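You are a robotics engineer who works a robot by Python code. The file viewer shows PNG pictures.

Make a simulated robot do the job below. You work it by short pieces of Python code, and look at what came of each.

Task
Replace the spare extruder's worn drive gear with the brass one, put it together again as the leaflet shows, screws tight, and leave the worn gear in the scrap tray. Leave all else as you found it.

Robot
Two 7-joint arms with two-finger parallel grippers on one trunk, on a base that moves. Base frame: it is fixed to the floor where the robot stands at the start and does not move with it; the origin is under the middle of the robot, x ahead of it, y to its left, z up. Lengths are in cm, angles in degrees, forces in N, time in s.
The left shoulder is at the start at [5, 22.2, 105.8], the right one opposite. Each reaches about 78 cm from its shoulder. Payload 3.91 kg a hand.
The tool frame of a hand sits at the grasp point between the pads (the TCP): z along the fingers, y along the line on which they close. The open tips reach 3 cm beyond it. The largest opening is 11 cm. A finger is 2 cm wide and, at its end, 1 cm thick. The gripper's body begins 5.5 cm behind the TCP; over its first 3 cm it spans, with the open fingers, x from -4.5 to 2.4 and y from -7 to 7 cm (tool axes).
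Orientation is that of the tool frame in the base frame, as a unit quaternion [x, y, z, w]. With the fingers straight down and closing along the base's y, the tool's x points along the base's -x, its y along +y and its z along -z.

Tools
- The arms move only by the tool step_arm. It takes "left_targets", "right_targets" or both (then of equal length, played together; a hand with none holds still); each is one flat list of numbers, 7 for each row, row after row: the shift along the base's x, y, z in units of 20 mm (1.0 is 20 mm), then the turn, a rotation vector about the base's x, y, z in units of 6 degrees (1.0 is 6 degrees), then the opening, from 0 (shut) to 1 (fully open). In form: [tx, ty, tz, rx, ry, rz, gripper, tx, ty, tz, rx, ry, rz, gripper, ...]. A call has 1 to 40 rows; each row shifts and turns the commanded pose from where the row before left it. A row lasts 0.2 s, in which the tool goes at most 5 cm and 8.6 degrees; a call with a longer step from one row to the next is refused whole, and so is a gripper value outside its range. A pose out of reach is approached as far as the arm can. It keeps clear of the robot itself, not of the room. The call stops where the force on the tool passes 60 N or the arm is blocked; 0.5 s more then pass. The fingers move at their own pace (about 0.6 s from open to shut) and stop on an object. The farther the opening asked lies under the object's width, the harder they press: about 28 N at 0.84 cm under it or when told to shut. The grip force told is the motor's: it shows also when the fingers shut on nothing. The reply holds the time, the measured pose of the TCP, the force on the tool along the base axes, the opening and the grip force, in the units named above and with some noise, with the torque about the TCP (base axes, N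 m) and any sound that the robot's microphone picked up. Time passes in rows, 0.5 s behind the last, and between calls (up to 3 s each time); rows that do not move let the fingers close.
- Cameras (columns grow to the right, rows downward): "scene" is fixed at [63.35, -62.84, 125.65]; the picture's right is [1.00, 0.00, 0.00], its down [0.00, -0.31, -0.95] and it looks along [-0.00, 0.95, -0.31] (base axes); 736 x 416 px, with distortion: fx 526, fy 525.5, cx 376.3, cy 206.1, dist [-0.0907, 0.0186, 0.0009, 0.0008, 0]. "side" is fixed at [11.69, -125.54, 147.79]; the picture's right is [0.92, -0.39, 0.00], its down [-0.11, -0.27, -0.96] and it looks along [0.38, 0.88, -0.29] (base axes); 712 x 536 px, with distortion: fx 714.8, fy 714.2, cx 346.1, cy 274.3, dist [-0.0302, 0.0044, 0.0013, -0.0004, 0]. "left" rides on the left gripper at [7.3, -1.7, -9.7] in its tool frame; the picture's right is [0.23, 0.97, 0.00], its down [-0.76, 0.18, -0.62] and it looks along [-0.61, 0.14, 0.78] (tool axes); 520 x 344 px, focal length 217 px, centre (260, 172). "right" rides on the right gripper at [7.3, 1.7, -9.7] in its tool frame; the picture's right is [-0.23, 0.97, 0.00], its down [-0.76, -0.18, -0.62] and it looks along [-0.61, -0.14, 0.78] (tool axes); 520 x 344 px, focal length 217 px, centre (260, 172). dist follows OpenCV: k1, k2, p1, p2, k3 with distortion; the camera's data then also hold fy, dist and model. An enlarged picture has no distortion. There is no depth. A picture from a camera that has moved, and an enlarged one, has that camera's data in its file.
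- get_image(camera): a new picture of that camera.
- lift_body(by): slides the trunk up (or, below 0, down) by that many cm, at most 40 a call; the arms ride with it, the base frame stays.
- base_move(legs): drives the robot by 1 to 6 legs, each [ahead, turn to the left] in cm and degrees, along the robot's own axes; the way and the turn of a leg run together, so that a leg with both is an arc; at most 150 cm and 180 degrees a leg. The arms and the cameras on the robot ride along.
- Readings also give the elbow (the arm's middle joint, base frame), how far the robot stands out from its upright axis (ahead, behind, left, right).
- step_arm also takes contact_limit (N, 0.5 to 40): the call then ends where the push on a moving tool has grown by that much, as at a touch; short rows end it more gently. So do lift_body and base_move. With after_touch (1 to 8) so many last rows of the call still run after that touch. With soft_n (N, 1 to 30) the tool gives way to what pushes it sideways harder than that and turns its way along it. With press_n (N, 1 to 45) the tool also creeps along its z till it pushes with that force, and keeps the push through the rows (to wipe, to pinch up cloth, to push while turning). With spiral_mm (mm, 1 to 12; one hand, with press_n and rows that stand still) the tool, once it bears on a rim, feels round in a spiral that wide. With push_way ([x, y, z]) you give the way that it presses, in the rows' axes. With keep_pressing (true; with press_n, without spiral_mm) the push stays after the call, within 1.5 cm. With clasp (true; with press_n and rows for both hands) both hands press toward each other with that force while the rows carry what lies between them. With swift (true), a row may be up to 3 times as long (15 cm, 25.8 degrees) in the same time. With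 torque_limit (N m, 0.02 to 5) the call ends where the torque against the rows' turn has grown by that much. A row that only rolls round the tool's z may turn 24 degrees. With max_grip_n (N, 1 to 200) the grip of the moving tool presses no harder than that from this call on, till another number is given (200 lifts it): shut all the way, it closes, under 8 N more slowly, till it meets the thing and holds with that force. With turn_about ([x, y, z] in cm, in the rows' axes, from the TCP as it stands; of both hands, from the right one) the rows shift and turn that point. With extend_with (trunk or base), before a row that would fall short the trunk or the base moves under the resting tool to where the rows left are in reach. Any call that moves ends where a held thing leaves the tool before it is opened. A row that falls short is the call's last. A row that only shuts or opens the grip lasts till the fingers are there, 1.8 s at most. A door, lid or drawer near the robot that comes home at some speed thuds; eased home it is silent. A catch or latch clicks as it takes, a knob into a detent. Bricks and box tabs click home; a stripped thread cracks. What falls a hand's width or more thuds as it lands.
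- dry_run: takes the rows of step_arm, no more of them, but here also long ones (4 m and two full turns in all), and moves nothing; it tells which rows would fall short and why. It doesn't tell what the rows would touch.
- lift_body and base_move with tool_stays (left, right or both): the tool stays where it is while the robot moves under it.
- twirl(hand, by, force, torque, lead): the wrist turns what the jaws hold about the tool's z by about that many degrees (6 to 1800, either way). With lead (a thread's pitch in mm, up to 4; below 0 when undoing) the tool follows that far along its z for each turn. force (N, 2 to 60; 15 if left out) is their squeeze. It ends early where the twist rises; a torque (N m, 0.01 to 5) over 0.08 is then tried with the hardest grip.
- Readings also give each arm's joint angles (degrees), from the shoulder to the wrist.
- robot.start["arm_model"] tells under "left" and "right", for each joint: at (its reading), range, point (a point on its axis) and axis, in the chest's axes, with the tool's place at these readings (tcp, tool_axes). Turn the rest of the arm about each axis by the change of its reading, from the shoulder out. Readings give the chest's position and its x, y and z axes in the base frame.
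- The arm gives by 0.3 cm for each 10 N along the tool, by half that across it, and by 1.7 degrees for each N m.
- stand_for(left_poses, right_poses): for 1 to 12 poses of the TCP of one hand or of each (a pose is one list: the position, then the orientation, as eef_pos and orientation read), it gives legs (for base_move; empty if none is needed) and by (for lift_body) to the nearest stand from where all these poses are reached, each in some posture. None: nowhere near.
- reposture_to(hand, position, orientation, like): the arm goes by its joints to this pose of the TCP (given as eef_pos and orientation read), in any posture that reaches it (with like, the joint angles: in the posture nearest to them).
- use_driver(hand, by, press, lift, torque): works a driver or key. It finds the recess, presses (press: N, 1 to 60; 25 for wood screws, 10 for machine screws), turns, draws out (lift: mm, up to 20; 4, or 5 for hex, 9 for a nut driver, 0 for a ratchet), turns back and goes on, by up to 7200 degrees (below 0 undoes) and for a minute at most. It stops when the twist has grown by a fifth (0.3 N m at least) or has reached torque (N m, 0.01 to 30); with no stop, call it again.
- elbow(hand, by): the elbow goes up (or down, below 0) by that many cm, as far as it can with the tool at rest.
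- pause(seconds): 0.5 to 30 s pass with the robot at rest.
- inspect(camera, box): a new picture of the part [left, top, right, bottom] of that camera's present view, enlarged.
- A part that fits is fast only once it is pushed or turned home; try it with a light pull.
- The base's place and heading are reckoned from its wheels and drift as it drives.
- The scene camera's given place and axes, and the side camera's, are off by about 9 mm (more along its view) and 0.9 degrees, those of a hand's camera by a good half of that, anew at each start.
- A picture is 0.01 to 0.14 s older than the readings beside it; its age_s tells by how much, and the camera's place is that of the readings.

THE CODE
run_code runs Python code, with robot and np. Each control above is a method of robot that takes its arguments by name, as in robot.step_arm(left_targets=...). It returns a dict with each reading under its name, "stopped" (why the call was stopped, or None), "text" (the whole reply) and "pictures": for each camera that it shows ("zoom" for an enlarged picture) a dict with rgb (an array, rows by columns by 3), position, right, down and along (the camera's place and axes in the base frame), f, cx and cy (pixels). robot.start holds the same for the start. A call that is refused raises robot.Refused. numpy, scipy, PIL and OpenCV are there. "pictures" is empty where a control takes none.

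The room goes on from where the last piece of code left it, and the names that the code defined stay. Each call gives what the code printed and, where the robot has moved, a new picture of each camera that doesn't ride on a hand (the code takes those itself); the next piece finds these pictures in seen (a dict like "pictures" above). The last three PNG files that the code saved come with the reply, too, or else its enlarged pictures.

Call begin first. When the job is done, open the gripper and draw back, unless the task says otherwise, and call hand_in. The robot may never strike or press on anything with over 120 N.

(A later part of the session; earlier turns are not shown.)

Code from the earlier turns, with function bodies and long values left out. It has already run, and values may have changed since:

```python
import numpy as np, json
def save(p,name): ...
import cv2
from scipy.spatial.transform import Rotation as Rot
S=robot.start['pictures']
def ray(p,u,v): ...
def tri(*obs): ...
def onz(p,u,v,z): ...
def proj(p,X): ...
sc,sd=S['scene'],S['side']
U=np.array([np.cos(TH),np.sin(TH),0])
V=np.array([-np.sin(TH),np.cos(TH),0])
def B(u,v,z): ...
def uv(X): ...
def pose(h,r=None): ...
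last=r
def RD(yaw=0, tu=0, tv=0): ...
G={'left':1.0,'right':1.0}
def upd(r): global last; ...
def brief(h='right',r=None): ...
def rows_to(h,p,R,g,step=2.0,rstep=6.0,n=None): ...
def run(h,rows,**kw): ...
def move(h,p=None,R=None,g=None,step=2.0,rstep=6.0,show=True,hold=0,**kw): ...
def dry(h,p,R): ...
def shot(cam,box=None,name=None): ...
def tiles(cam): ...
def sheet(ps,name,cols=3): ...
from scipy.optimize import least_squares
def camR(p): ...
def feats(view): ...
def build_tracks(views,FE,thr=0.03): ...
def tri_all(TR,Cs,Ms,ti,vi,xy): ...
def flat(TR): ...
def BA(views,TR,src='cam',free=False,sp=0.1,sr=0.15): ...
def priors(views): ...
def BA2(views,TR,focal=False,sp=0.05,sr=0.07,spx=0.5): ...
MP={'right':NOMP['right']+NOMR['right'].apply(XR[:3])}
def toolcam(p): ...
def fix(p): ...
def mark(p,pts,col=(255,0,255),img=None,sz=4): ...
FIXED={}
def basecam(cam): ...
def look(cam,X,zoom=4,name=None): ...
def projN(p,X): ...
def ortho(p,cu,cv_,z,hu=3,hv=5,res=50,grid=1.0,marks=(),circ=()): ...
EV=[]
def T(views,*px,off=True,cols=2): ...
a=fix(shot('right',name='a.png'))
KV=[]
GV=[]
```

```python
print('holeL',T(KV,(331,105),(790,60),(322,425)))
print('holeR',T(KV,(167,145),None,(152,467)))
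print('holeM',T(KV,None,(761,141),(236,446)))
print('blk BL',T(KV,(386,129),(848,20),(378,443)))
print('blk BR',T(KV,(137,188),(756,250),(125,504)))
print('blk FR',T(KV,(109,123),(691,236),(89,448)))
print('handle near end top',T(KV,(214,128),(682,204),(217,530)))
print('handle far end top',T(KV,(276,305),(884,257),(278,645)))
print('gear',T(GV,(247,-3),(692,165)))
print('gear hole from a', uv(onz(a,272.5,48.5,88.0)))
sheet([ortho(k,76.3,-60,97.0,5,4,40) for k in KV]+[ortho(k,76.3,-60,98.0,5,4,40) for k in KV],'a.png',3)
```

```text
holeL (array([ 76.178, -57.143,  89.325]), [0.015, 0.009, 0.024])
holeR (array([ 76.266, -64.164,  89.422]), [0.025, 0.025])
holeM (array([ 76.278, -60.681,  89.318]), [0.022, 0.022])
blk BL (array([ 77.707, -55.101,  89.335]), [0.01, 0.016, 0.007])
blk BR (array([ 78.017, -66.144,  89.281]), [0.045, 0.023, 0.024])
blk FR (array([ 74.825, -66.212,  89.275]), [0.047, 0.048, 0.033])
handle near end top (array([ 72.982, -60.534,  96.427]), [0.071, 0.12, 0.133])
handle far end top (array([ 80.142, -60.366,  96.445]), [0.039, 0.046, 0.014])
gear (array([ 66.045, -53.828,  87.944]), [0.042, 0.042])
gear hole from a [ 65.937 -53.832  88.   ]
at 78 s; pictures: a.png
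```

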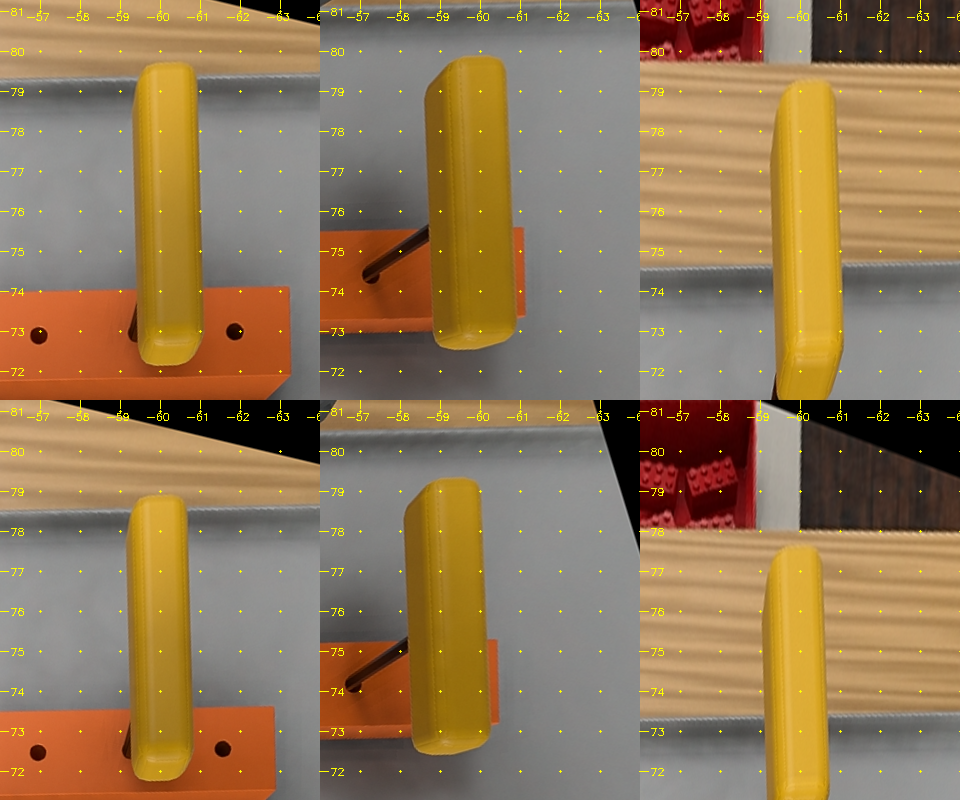

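```python
EC=np.array([64.25,-27.545]); EY=13.2
EA=np.array([np.cos(np.radians(EY)),np.sin(np.radians(EY))]); EL=np.array([-EA[1],EA[0]])
move('right',B(66,-56,110),RD(0),show=False)
move('right',B(*EC,108),RD(EY-90),g=0.40,show=False)
move('right',B(*EC,101),RD(EY-90),hold=2)
def circle(c,r,n=24,ax=(U,V)):
    return [np.array(c)+r*(np.cos(t)*ax[0]+np.sin(t)*ax[1]) for t in np.linspace(0,2*np.pi,n,endpoint=False)]
p=look('right',B(*EC,96.9),3)
print(uv(p['tcp2']))
s=look('scene',B(*EC,96),5)
sheet([p,ortho(p,*EC,96.95,3,4,57,circ=[(*EC,1.5)],marks=[uv(p['tcp2'])[:2]]),s],'a.png',2)
```

```text
right uvz=[ 64.401 -27.586 100.93 ] yaw=-77.0 zaxis=[ 0.001 -0.004 -1.   ] F=[ 0.2  0.  -0.5] M=[-0.02 -0.02  0.  ] w=4.47 g=0.0 stop=None 
[ 64.455 -27.552 100.949]
at 84 s; pictures: scene, side, a.png
```

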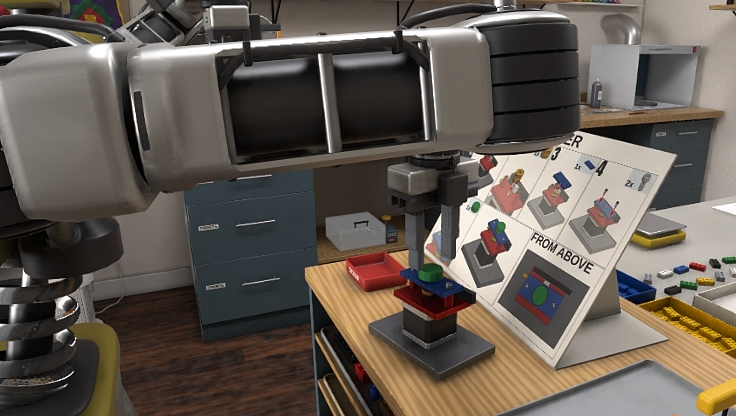

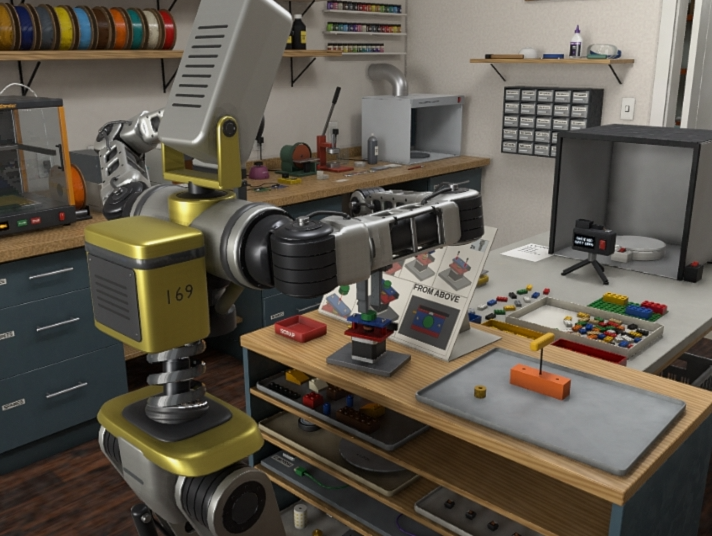

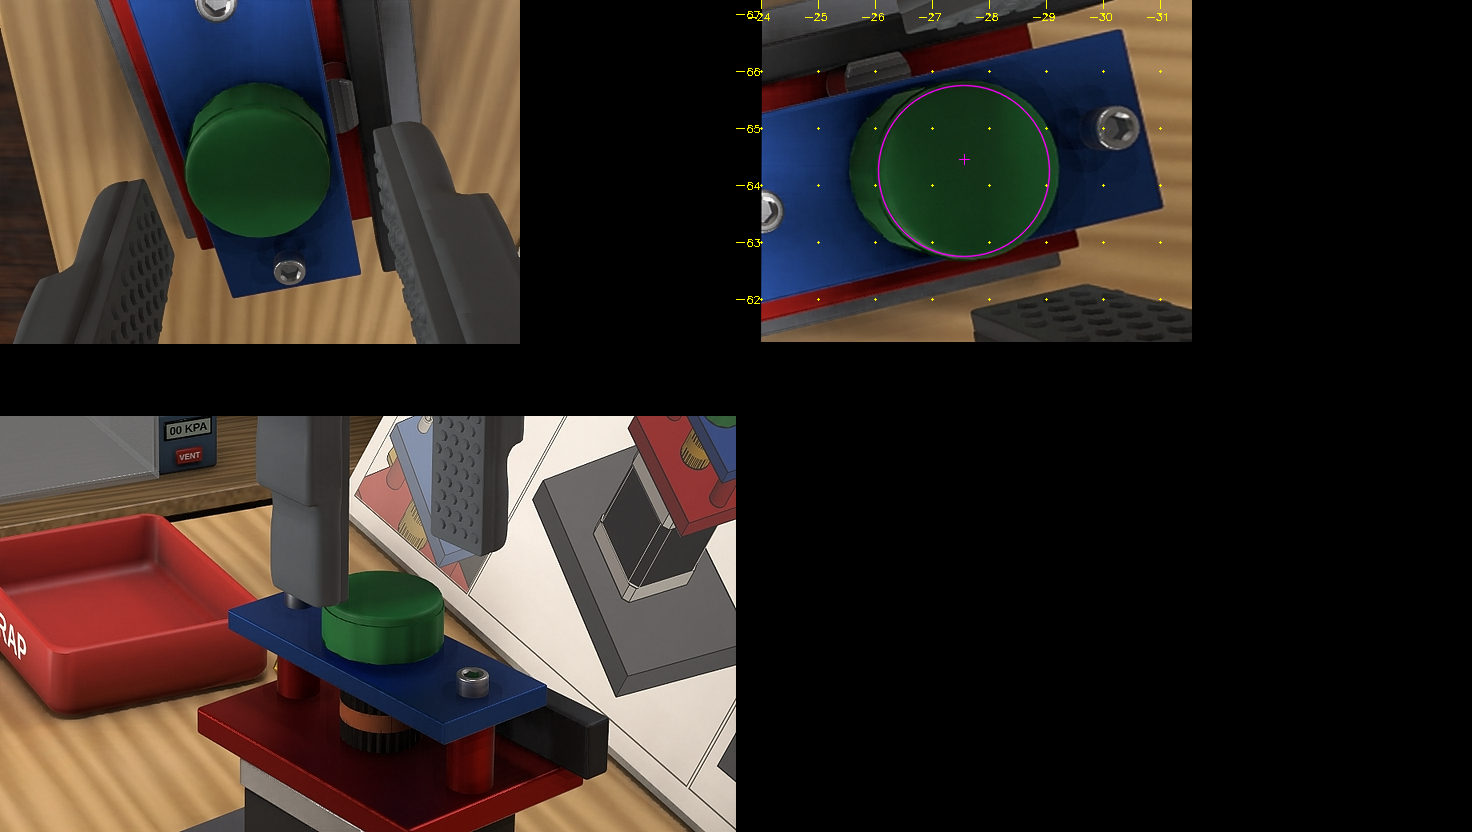

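```python
REF={'knob_scene':s}
def rel(h,d=(0,0,0),rv=(0,0,0),g=None,step=1.0,rstep=6.0,hold=0,show=True,n=None,**kw):
    # d, rv in bench coordinates (cm, degrees)
    if g is not None: G[h]=g
    d=B(*d);rv=B(*rv)
    if n is None: n=int(max(1,np.ceil(np.linalg.norm(d)/step-1e-9),np.ceil(np.linalg.norm(rv)/rstep-1e-9)))
    r=run(h,[list(d/n/2)+list(rv/n/6)+[G[h]]]*n+[[0]*6+[G[h]]]*hold,**kw)
    if show: brief(h)
    return r
def shift(a,b,box):
    ga=cv2.cvtColor(np.asarray(a['rgb']).astype(np.uint8),cv2.COLOR_RGB2GRAY).astype(np.float32);gb=cv2.cvtColor(np.asarray(b['rgb']).astype(np.uint8),cv2.COLOR_RGB2GRAY).astype(np.float32)
    l,t,r_,b_=box; m=cv2.matchTemplate(gb,ga[t:b_,l:r_],cv2.TM_CCOEFF_NORMED); y,x=np.unravel_index(m.argmax(),m.shape)
    sub=lambda a,b,c:0.5*(a-c)/(a-2*b+c)
    return np.array([x+sub(*m[y,x-1:x+2])-l,y+sub(*m[y-1:y+2,x])-t,m.max()])
box=[200,70,330,156]
a=shot('right',box); sheet([a],'a.png',1)
tb=(220,200,400,330)
for d in [(0,0,0),(0.05,0,0),(0.05,0,0),(-0.1,0,0),(0,0,3),(0,0,-3),(0,-5,4),(0,5,-4),(0,0,0),(0,0,0)]:
    rel('right',d,show=False,hold=1); b=shot('right',box)
    print(d,uv(b['tcp']),uv(fix(b)['tcp2']),shift(a,b,tb) if abs(d[2])<1 or d[2]<0 else '')
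```

```text
(0, 0, 0) [ 64.391 -27.582 100.96 ] [ 64.446 -27.547 100.977] [ 0.298 -0.406  0.975]
(0.05, 0, 0) [ 64.473 -27.519 100.99 ] [ 64.503 -27.583 100.964] [-4.53  -2.344  0.859]
(0.05, 0, 0) [ 64.549 -27.519 101.02 ] [ 64.596 -27.587 100.999] [-8.762 -5.472  0.754]
(-0.1, 0, 0) [ 64.558 -27.523 101.03 ] [ 64.604 -27.591 101.009] [-9.644 -6.117  0.741]
(0, 0, 3) [ 64.353 -27.751 104.24 ] [ 64.371 -27.806 104.263] 
(0, 0, -3) [ 64.363 -27.625 101.16 ] [ 64.425 -27.615 101.183] [ -1.04  -12.022   0.894]
(0, -5, 4) [ 64.426 -32.518 105.03 ] [ 64.397 -32.527 105.086] 
(0, 5, -4) [ 64.357 -27.611 101.05 ] [ 64.383 -27.641 101.055] [-0.011 -8.323  0.908]
(0, 0, 0) [ 64.348 -27.608 101.06 ] [ 64.372 -27.635 101.06 ] [ 0.585 -8.047  0.896]
(0, 0, 0) [ 64.357 -27.611 101.07 ] [ 64.379 -27.643 101.07 ] [ 0.256 -8.517  0.894]
at 92 s; pictures: scene, side, a.png
```

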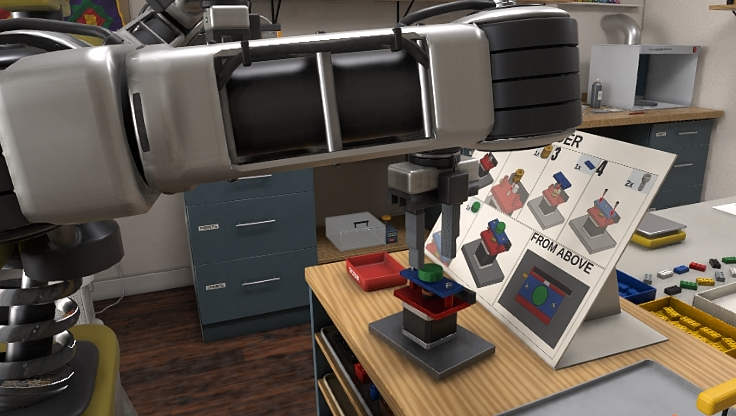

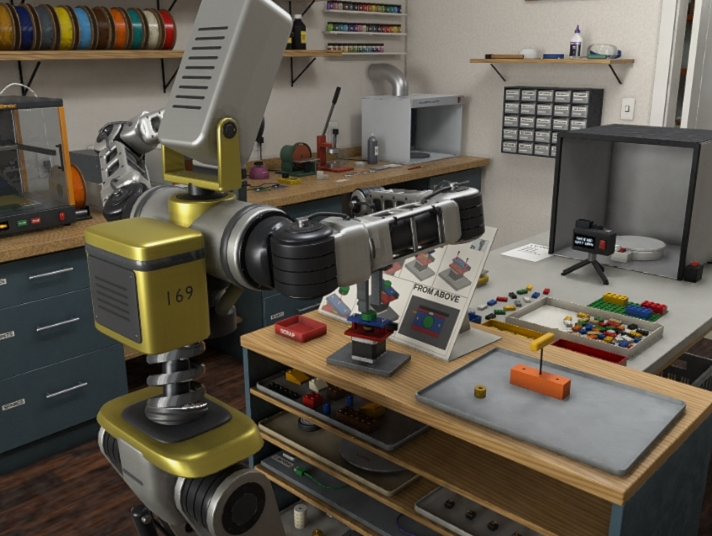

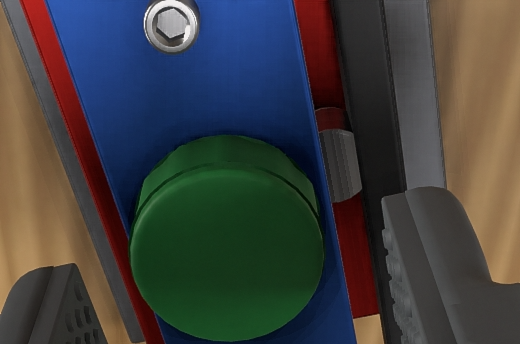

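```python
def fused(h):
    if h not in MP: return pose(h)
    q=fix(shot(h)); return q['tcp2'],q['R2']
def servo(h,p,R,tip=3.0,tol=0.035,rtol=0.35,it=8,gain=0.85,show=True,zfree=False,**kw):
    # brings the point 'tip' cm along the tool's z to p+tip*z(R)
    p=np.array(p,float); tgt=p+R.apply([0,0,tip])
    for i in range(it+1):
        t,Rc=fused(h); e=tgt-(t+Rc.apply([0,0,tip])); rv=(R*Rc.inv()).as_rotvec(); ang=np.degrees(np.linalg.norm(rv))
        if zfree: e[2]=0
        if (np.linalg.norm(e[:2])<tol and abs(e[2])<2*tol and ang<rtol) or i==it: break
        rv=rv*(gain if ang>rtol*0.7 else 0)
        d=e*gain-np.cross(rv,Rc.apply([0,0,tip]))
        n=int(max(1,np.ceil(np.linalg.norm(d)/1.5),np.ceil(np.degrees(np.linalg.norm(rv))/5)))
        r=run(h,[list(d/n/2)+list(np.degrees(rv)/n/6)+[G[h]]]*n+[[0]*6+[G[h]]],**kw)
        if r['stopped']: print('STOP',r['stopped']); break
    if show: print(f'servo {i} it: err uvz {uv(e)} ang {ang:.2f}'); brief(h)
    return e
KC=np.array([64.27,-27.58])
servo('right',B(*KC,100.3),RD(EY-90))
rel('right',(0,0,-1.4),step=0.4,contact_limit=6)
servo('right',B(*KC,98.9),RD(EY-90),contact_limit=6)
p=look('right',B(*EC,96.9),3); s=look('scene',B(*EC,96),6)
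sheet([p,ortho(p,*EC,96.95,3,4,57,circ=[(*KC,1.6)],marks=[uv(p['tcp2'])[:2]]),s],'a.png',2)
```

```text
servo 8 it: err uvz [ 0.141 -0.146  0.032] ang 0.28
right uvz=[ 64.079 -27.45  100.15 ] yaw=-77.0 zaxis=[ 0.001 -0.004 -1.   ] F=[ 0.6 -0.1  0.5] M=[ 0.03 -0.01 -0.03] w=4.47 g=0.0 stop=None 
right uvz=[ 64.387 -27.439  98.73 ] yaw=-77.0 zaxis=[ 0.001 -0.004 -1.   ] F=[0.4 0.8 0.5] M=[-0.01  0.01  0.01] w=4.47 g=0.1 stop=None 
servo 7 it: err uvz [-0.03  -0.005 -0.05 ] ang 0.26
right uvz=[ 64.261 -27.505  98.95 ] yaw=-76.9 zaxis=[ 0.     0.006 -1.   ] F=[ 0.4 -0.4  1.3] M=[0.   0.   0.01] w=4.47 g=0.0 stop=None
at 102 s; pictures: scene, side, a.png
```

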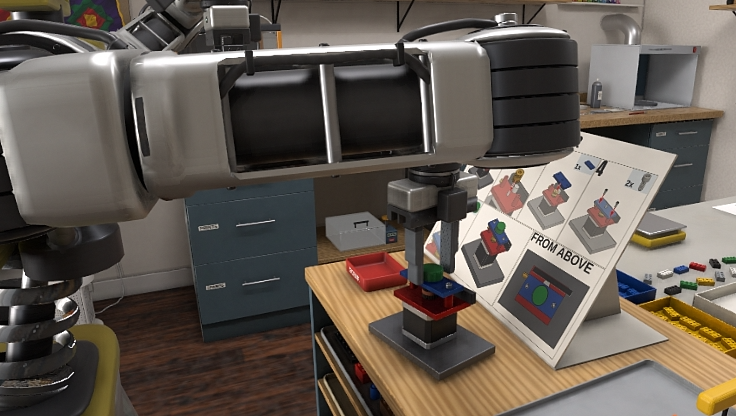

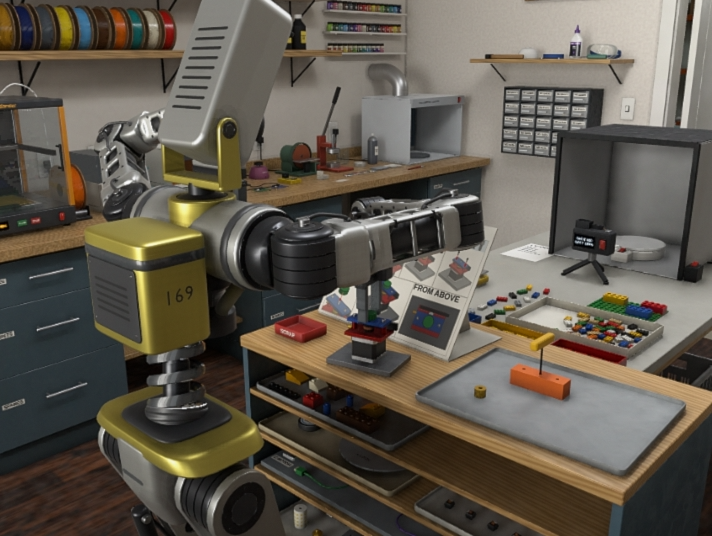

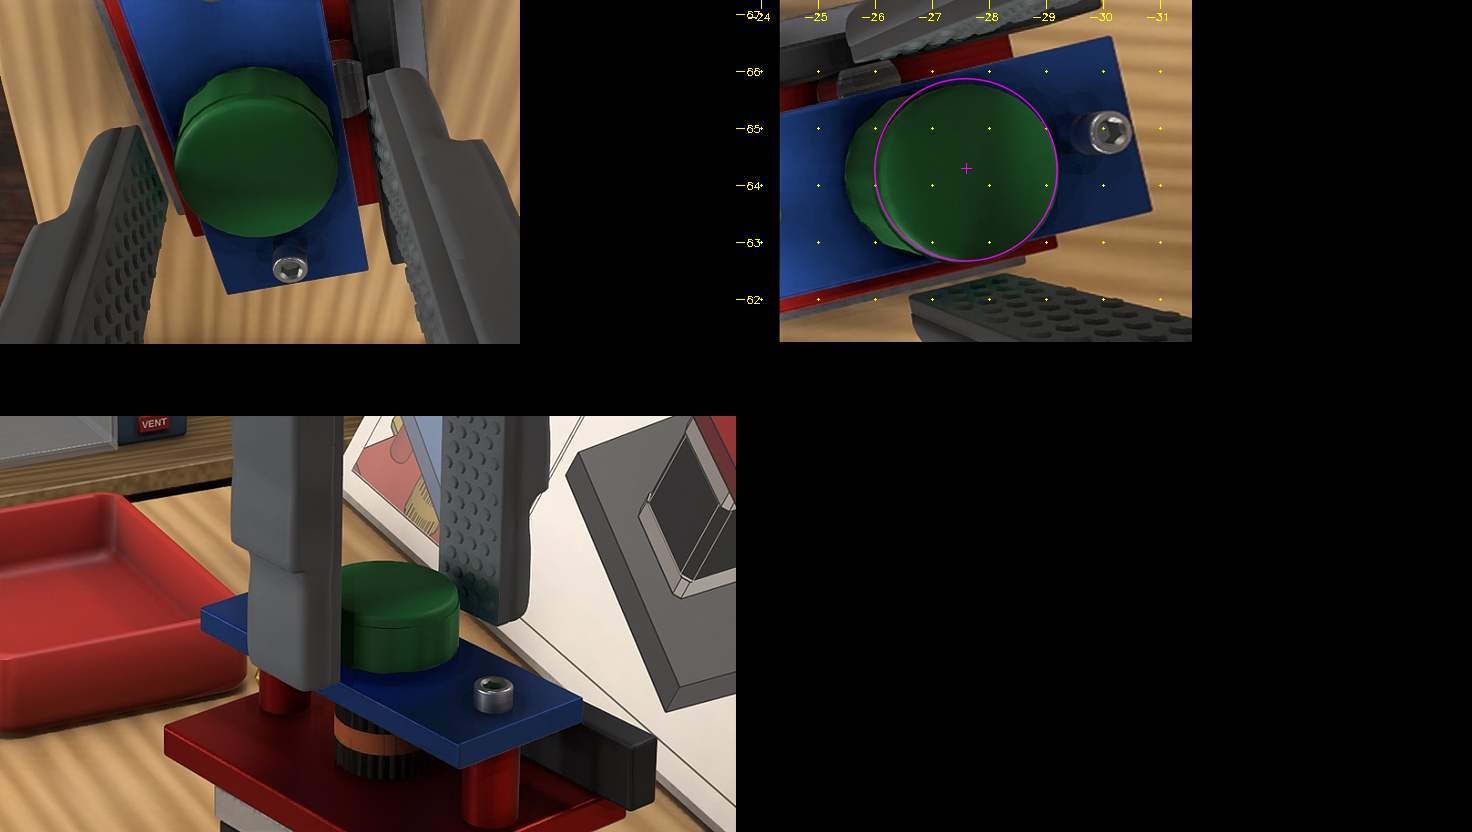

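```python
rel('right',g=0.0,hold=3)
REF['knob_hand']=shot('right',[200,85,330,171]); REF['knob_pose']=fused('right')
S0=look('scene',B(*EC,92),4)
for i in range(4):
    rel('right',(0,0,0.15),hold=2,contact_limit=15)
    if last['stopped']: break
S1=look('scene',B(*EC,92),4)
b=shot('right',[200,85,330,171])
sheet([S0,S1,REF['knob_hand'],b],'a.png',2)
```

```text
right uvz=[ 64.272 -27.608  98.97 ] yaw=-76.9 zaxis=[-0.003  0.003 -1.   ] F=[-0.4  0.1 -0.1] M=[-0.01  0.01 -0.02] w=3.07 g=28.1 stop=None 
right uvz=[ 64.281 -27.612  98.97 ] yaw=-76.9 zaxis=[-0.004  0.005 -1.   ] F=[-2.3  1.   0.2] M=[0.07 0.01 0.02] w=3.07 g=28.2 stop=None 
right uvz=[ 64.281 -27.612  98.97 ] yaw=-76.9 zaxis=[-0.005  0.003 -1.   ] F=[-2.2  1.2 -1.8] M=[0.07 0.06 0.01] w=3.07 g=28.0 stop=None 
right uvz=[ 64.281 -27.612  98.97 ] yaw=-76.7 zaxis=[-0.007  0.005 -1.   ] F=[-2.2  1.6 -3.9] M=[0.04 0.11 0.03] w=3.07 g=27.9 stop=None 
right uvz=[ 64.132 -27.581  99.49 ] yaw=-76.9 zaxis=[-0.003  0.003 -1.   ] F=[-0.7  0.3  0.2] M=[-0.   -0.03  0.02] w=3.07 g=27.7 stop=None ['heard: pop']
at 107 s; pictures: scene, side, a.png
```

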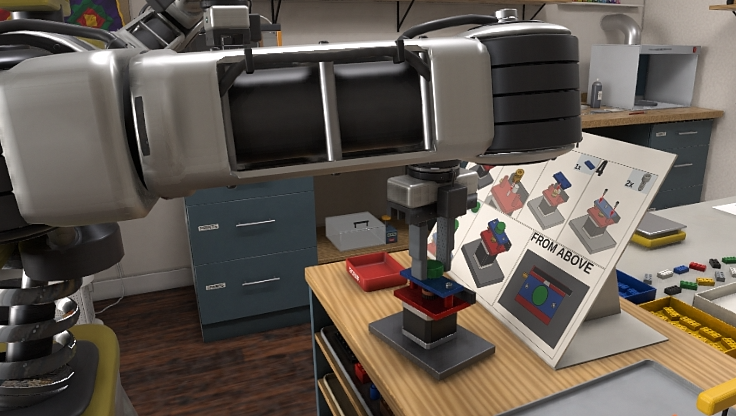

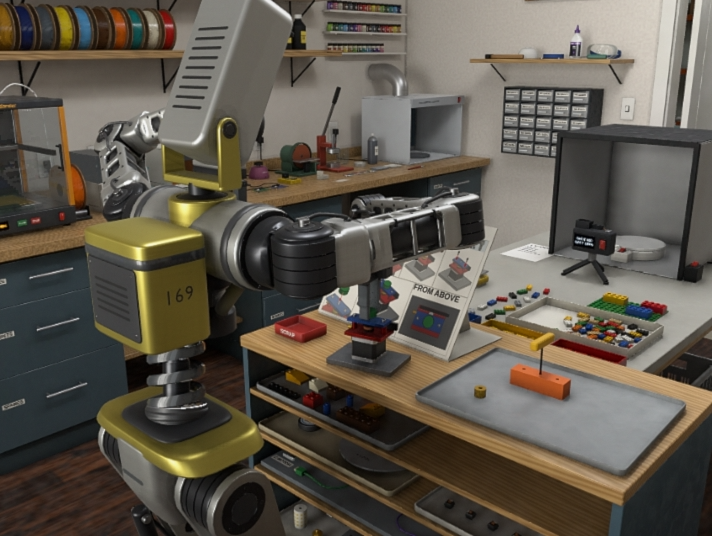

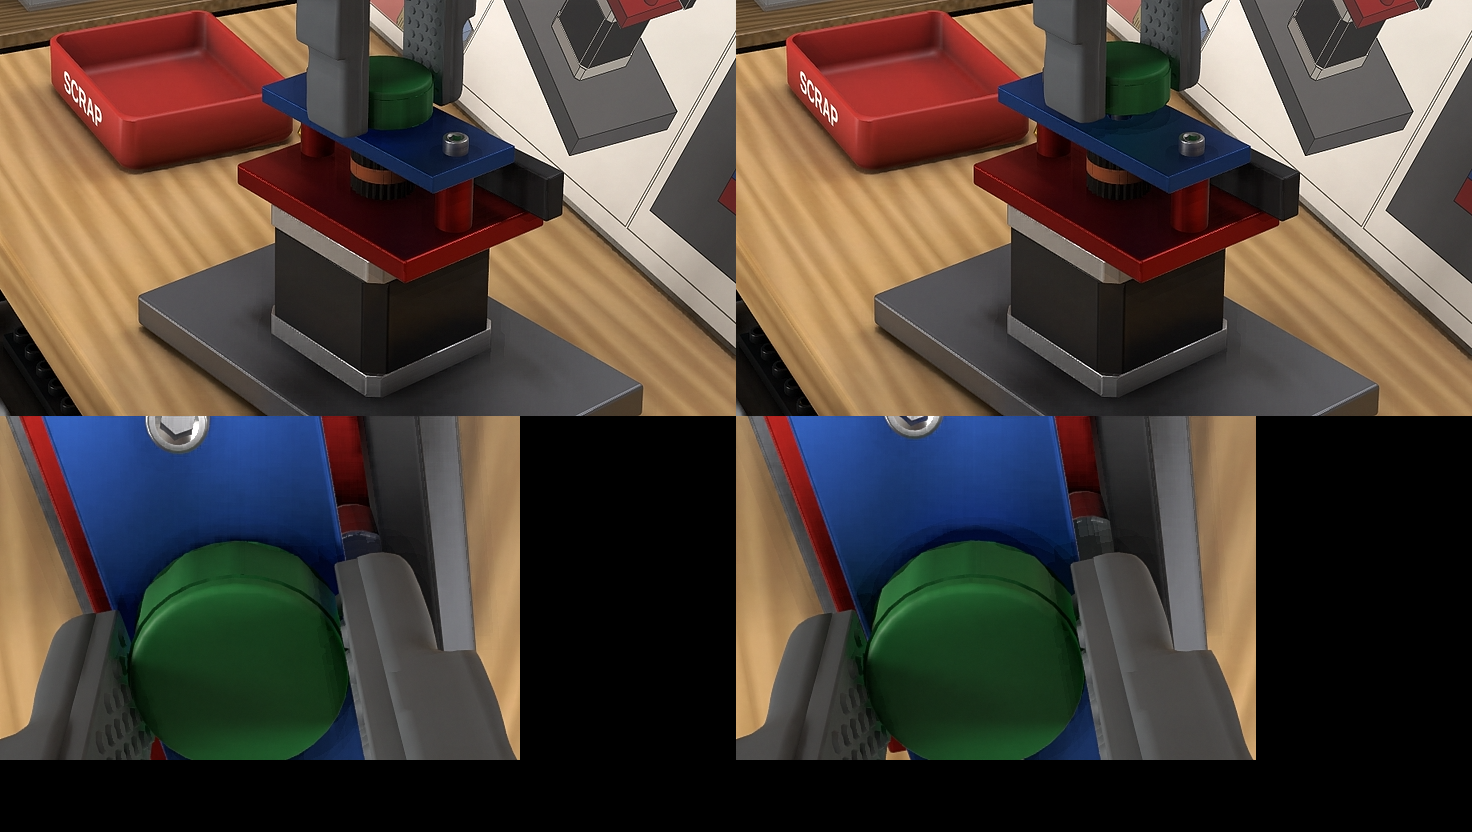

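```python
rel('right',(0,0,1.0),step=0.25,contact_limit=8)
rel('right',(0,0,3.0),step=1)
s=look('scene',B(*EC,97),6); p=look('right',B(*EC,96.5),6)
move('right',B(64,-50,104),RD(EY-90),hold=1)
a=fix(shot('right'))
sheet([s,p,a,ortho(a,72,-60,86.25,16,22,13,grid=5)],'a.png',2)
```

```text
right uvz=[ 64.415 -27.603 100.6  ] yaw=-76.9 zaxis=[-0.003  0.003 -1.   ] F=[-0.4  0.4  0.2] M=[-0.02  0.05 -0.01] w=3.07 g=28.1 stop=None 
right uvz=[ 64.286 -27.549 103.32 ] yaw=-76.9 zaxis=[-0.002  0.006 -1.   ] F=[-0.1 -0.6  0.1] M=[ 0.04 -0.01  0.01] w=3.07 g=27.6 stop=None 
right uvz=[ 63.947 -50.077 104.2  ] yaw=-76.5 zaxis=[-0.004 -0.001 -1.   ] F=[-0.1 -0.3 -0.4] M=[-0.02 -0.    0.01] w=3.07 g=28.5 stop=None
at 112 s; pictures: scene, side, a.png
```

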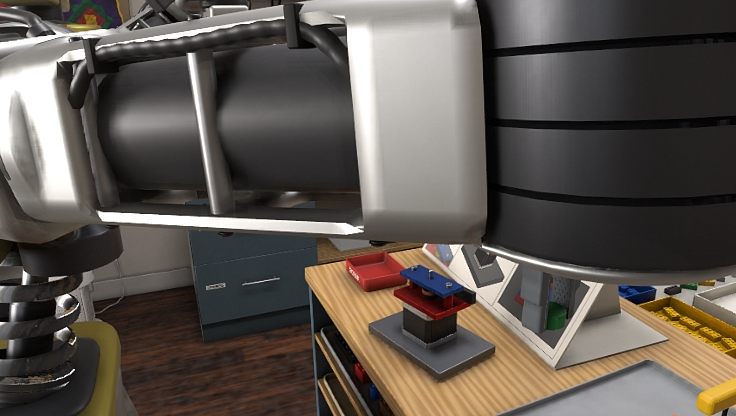

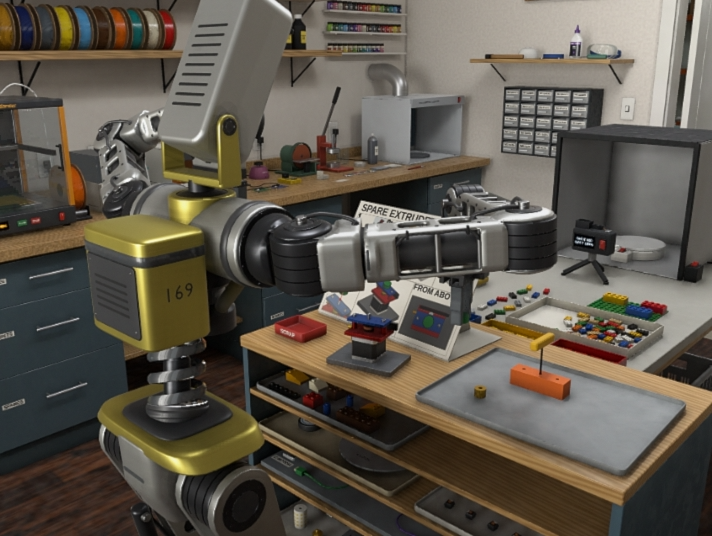

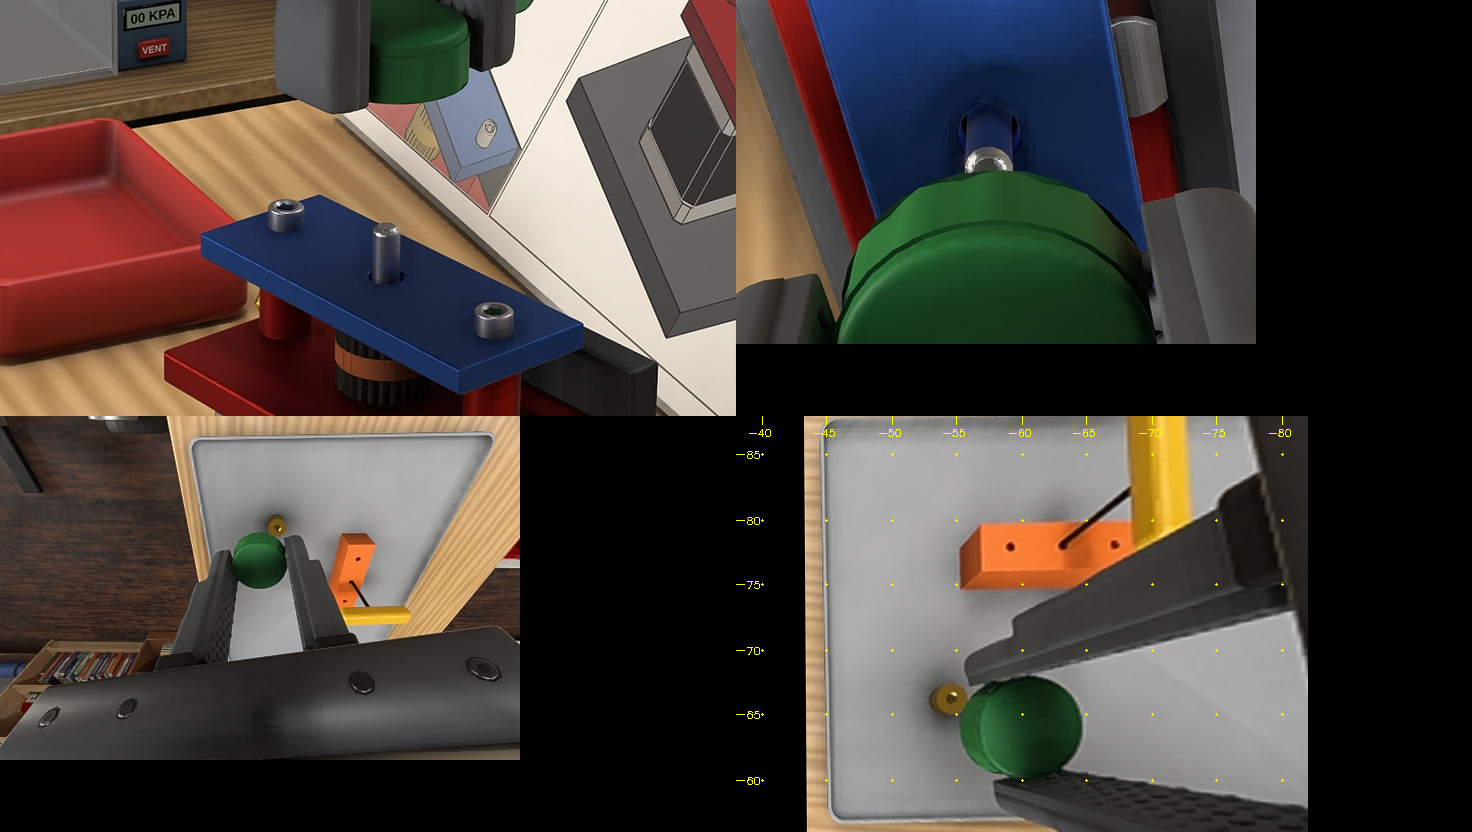

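```python
move('right',B(62,-61,100),RD(EY-90),show=False)
move('right',B(62,-61,91),RD(EY-90),step=1.5,contact_limit=8)
servo('right',B(62,-61,90.4),RD(EY-90),tol=0.2,it=2)
rel('right',(0,0,-1.4),step=0.1,contact_limit=2.5)
upd(robot.pause(seconds=0.5));brief()
a=look('right',B(62,-61,87),3); s=look('side',B(62,-61,88),6)
sheet([a,s],'a.png',2)
```

```text
right uvz=[ 61.944 -60.862  91.19 ] yaw=-77.0 zaxis=[ 0.004 -0.002 -1.   ] F=[ 0.6 -0.5  0.6] M=[-0.03 -0.01  0.  ] w=3.07 g=28.3 stop=None 
servo 1 it: err uvz [-0.085 -0.033 -0.18 ] ang 0.21
right uvz=[ 62.099 -60.906  90.55 ] yaw=-76.8 zaxis=[-0.003  0.    -1.   ] F=[-0.6 -0.7 -0.5] M=[ 0.03 -0.01 -0.01] w=3.07 g=28.1 stop=None 
right uvz=[ 62.126 -61.047  89.39 ] yaw=-76.8 zaxis=[-0.003  0.    -1.   ] F=[-0.2 -0.6  0.2] M=[ 0.02 -0.02  0.04] w=3.07 g=27.6 stop=stopped in row 14 (right hand): the force on the tool changed by as much as was asked; the commanded pose now lies on the row's line, as far along as the tool got ["stopped in row 14 (right hand): the force on the tool changed by as much as was asked; the commanded pose now lies on the row's line, as far along as the tool got"]
right uvz=[ 62.126 -61.047  89.39 ] yaw=-76.8 zaxis=[-0.004  0.002 -1.   ] F=[-0.2 -0.1 -0.1] M=[-0.01  0.04  0.01] w=3.07 g=28.1 stop=None
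at 122 s; pictures: scene, side, a.png
```

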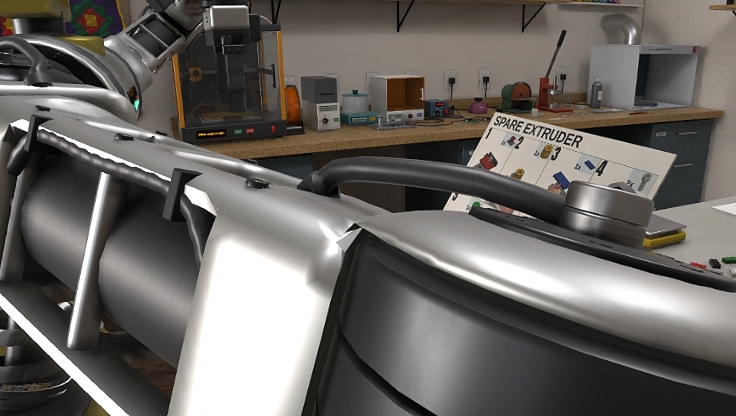

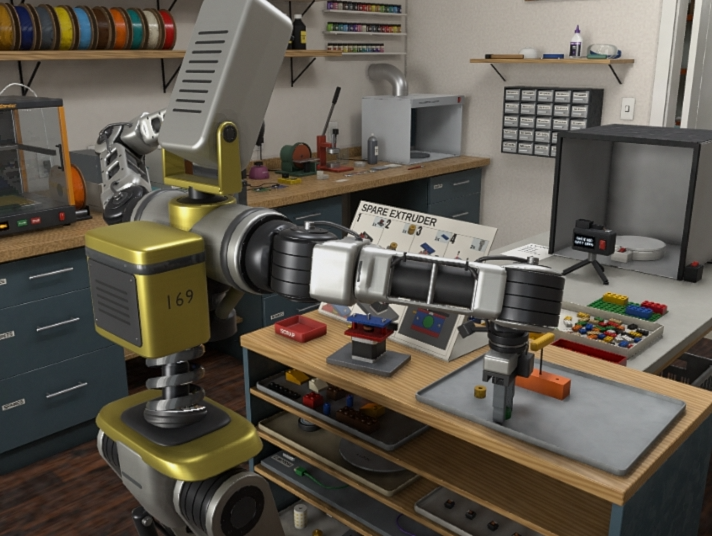

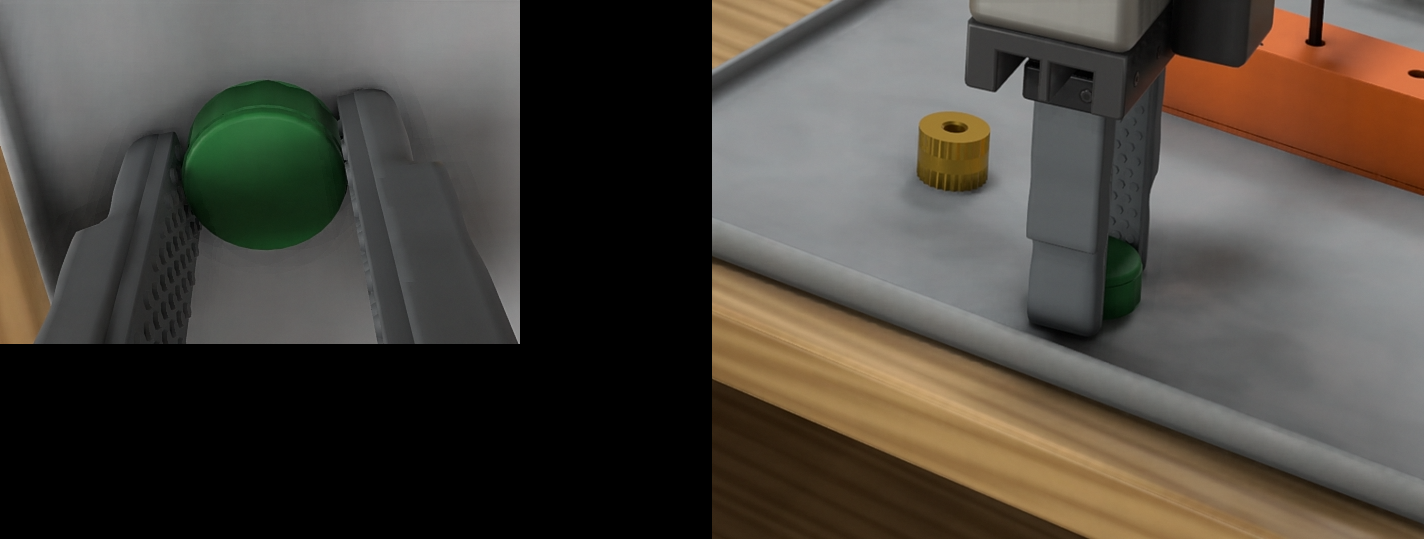

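```python
KNOB_SET=fused('right'); print(uv(KNOB_SET[0]))
rel('right',g=0.40,hold=2)
rel('right',(0,0,3),step=1)
a=look('right',B(62,-61,87),4)
move('right',B(62,-58,106),RD(EY-90),show=False)
move('right',B(*EC,104),RD(EY),g=1.0,hold=2)
E0=look('right',B(*EC,96),3)
s6=look('scene',B(*EC,95),6,'b.png'); s3=look('scene',B(*EC,90),3,'c.png')
sheet([a,E0],'a.png',2)
```

```text
[ 62.135 -61.117  89.388]
right uvz=[ 62.126 -61.047  89.39 ] yaw=-76.5 zaxis=[-0.004  0.002 -1.   ] F=[-0.1  0.1  0.3] M=[ 0.01 -0.02  0.  ] w=4.4 g=0.1 stop=None 
right uvz=[ 62.099 -61.058  92.36 ] yaw=-76.5 zaxis=[-0.001  0.002 -1.   ] F=[ 0.4 -0.4  0.4] M=[-0.03 -0.01  0.02] w=4.4 g=0.0 stop=None 
right uvz=[ 64.427 -27.728 104.05 ] yaw=13.3 zaxis=[-0.002 -0.002 -1.   ] F=[ 0.1  0.3 -0.5] M=[ 0.04 -0.02  0.01] w=10.99 g=0.0 stop=None
at 129 s; pictures: scene, side, b.png, c.png, a.png
```

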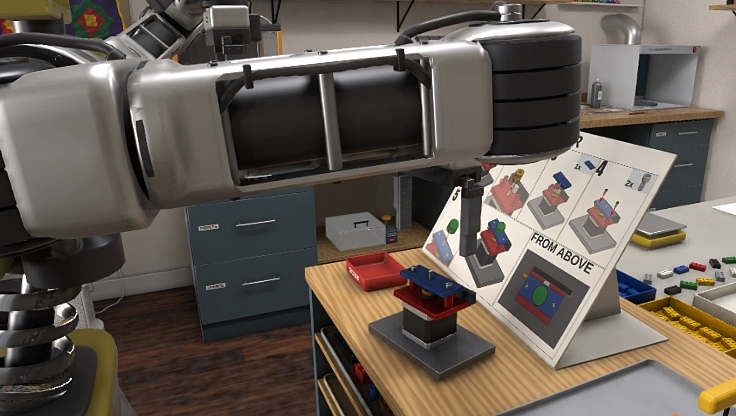

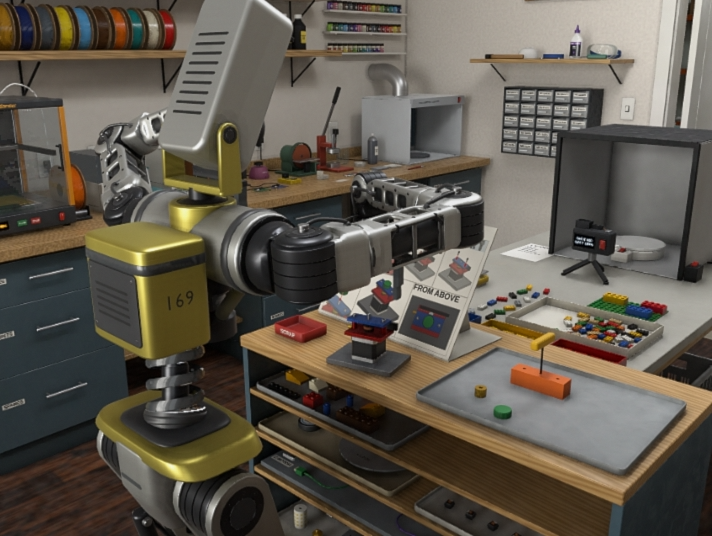

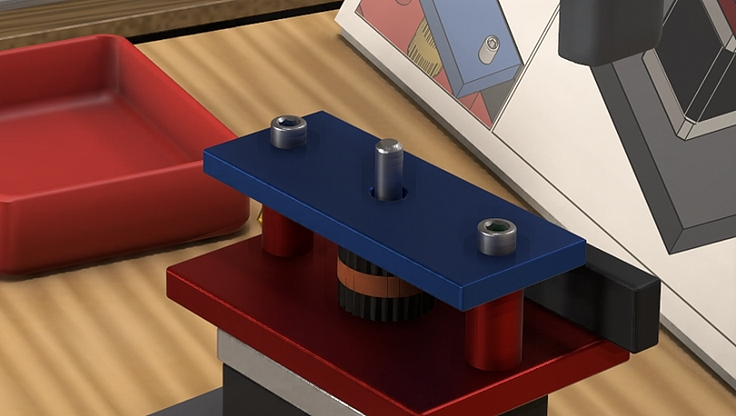

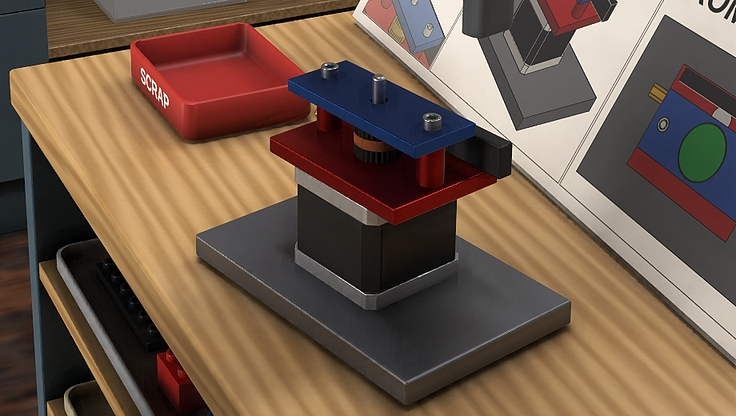

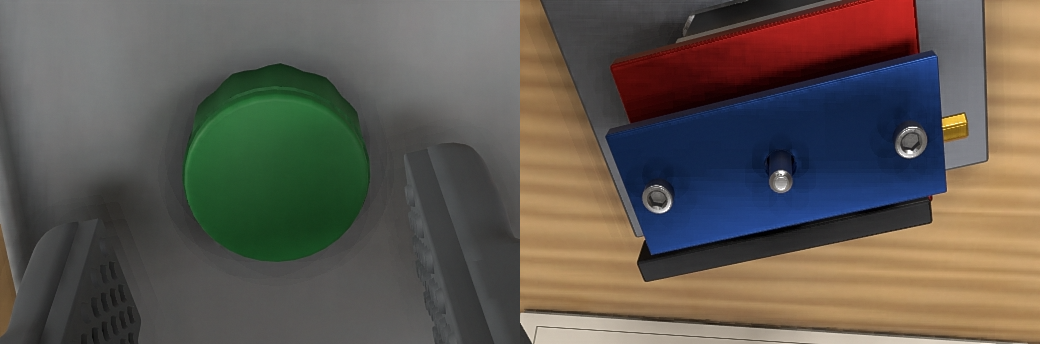

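```python
def E(a,l,z): q=EC+a*EA+l*EL; return B(q[0],q[1],z)
def toE(X): q=uv(X); d=q[:2]-EC; return np.array([d@EA,d@EL,q[2]])
obs=[(s6,E(-1.7,-4.3,95.68),(462,288)),(s6,E(1.7,-4.3,95.68),(586,240)),(s6,E(-1.7,4.3,95.68),(203.5,150)),(s6,E(1.7,4.3,95.68),(322,111)),
(s6,E(0,-3.4,96.13),(496.5,227)),(s6,E(0,3.4,96.13),(288.5,122)),(s3,B(62.398,-32.227,93.32),(394,209)),
(s3,E(-4.95,-7.45,87.4),(406,382)),(s3,E(4.95,-7.45,87.4),(571,301)),(s3,E(-4.95,7.45,87.4),(196,234))]
def camfix(base,x):
    M=(camR(base)*Rot.from_rotvec(np.radians(x[3:]))).as_matrix()
    return dict(position=np.array(base['position'])+x[:3],right=M[:,0],down=M[:,1],along=M[:,2])
def f(x):
    c=camfix(S['scene'],x)
    return np.r_[np.concatenate([(proj({**p,**c},X)-np.array(q)-0.5)/1.5 for p,X,q in obs]),x[:3]/1.2,x[3:]/1.0]
s_=least_squares(f,np.zeros(6)); print(s_.x,(s_.fun[:-6]*1.5).reshape(-1,2))
FIXED['scene']=camfix(S['scene'],s_.x); s6.update(FIXED['scene']); s3.update(FIXED['scene'])
for n,q1,q2 in [('shaft top',(389,143.5),(780-520,181)),('scrR',(496.5,227),(656-520,199)),('scrL',(288.5,122),(910-520,142))]:
    X,e=tri((s6,q1[0]+.5,q1[1]+.5),(E0,q2[0]+.5,q2[1]+.5)); print(n,toE(X),e)
def onE(p,u,v,a=None,l=None):
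    o,d=ray(p,u+.5,v+.5); oe=toE(o); de=toE(o+d)-oe
    t=(a-oe[0])/de[0] if a is not None else (l-oe[1])/de[1]
    return oe+t*de
print('cover bottom',onE(s6,462,311,l=-4.3)); print('post bottom',toE(onz(s6,494,358,93.32)))
print('knob on tray',uv(onz(a,277,181,87.4)))
```

```text
[ 0.833  0.36  -0.444  0.593 -0.898  1.   ] [[ 2.566 -0.633]
 [-0.928  1.449]
 [ 0.823 -1.333]
 [-1.621 -0.419]
 [-0.38   2.106]
 [-0.241  1.962]
 [-2.77  -4.828]
 [-0.364  0.78 ]
 [ 2.926 -1.077]
 [-0.431 -1.305]]
shaft top [-0.081 -0.034 96.875] [0.054, 0.054]
scrR [-0.077 -3.438 96.195] [0.042, 0.042]
scrL [-0.081  3.352 96.206] [0.039, 0.039]
cover bottom [-1.759 -4.3   95.165]
post bottom [-0.222 -3.64  93.32 ]
knob on tray [ 62.359 -60.967  87.4  ]
at 129 s; pictures: none, as the robot has not moved
```

```python
move('right',B(*EC,108),RD(0),show=False)
move('right',B(72,-55,108),RD(-45),show=False)
K2=[]
for (u,v,z,yw,tu,tv) in [(75,-57,104,-90,-20,0),(72,-60.5,104,0,0,-25)]:
    d=dry('right',B(u,v,z),RD(yw,tu,tv))
    if not d.startswith('every'): print(d); continue
    move('right',B(u,v,z),RD(yw,tu,tv),hold=2)
    K2.append(look('right',B(76.4,-60.6,93.5),3))
s=look('side',B(76.4,-60.6,92),6)
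sheet(K2,'a.png',2); save(s,'b.png'); KS=s
```

```text
right uvz=[ 75.032 -56.824 103.81 ] yaw=-90.6 zaxis=[-0.008 -0.347 -0.938] F=[ 0.2 -0.2  0. ] M=[-0.01  0.01  0.  ] w=10.99 g=0.1 stop=None 
right uvz=[ 71.958 -60.713 104.01 ] yaw=0.5 zaxis=[ 0.421  0.006 -0.907] F=[-0.  -0.1 -0.3] M=[-0.01  0.03 -0.01] w=10.99 g=0.0 stop=None
at 140 s; pictures: scene, side, a.png, b.png
```

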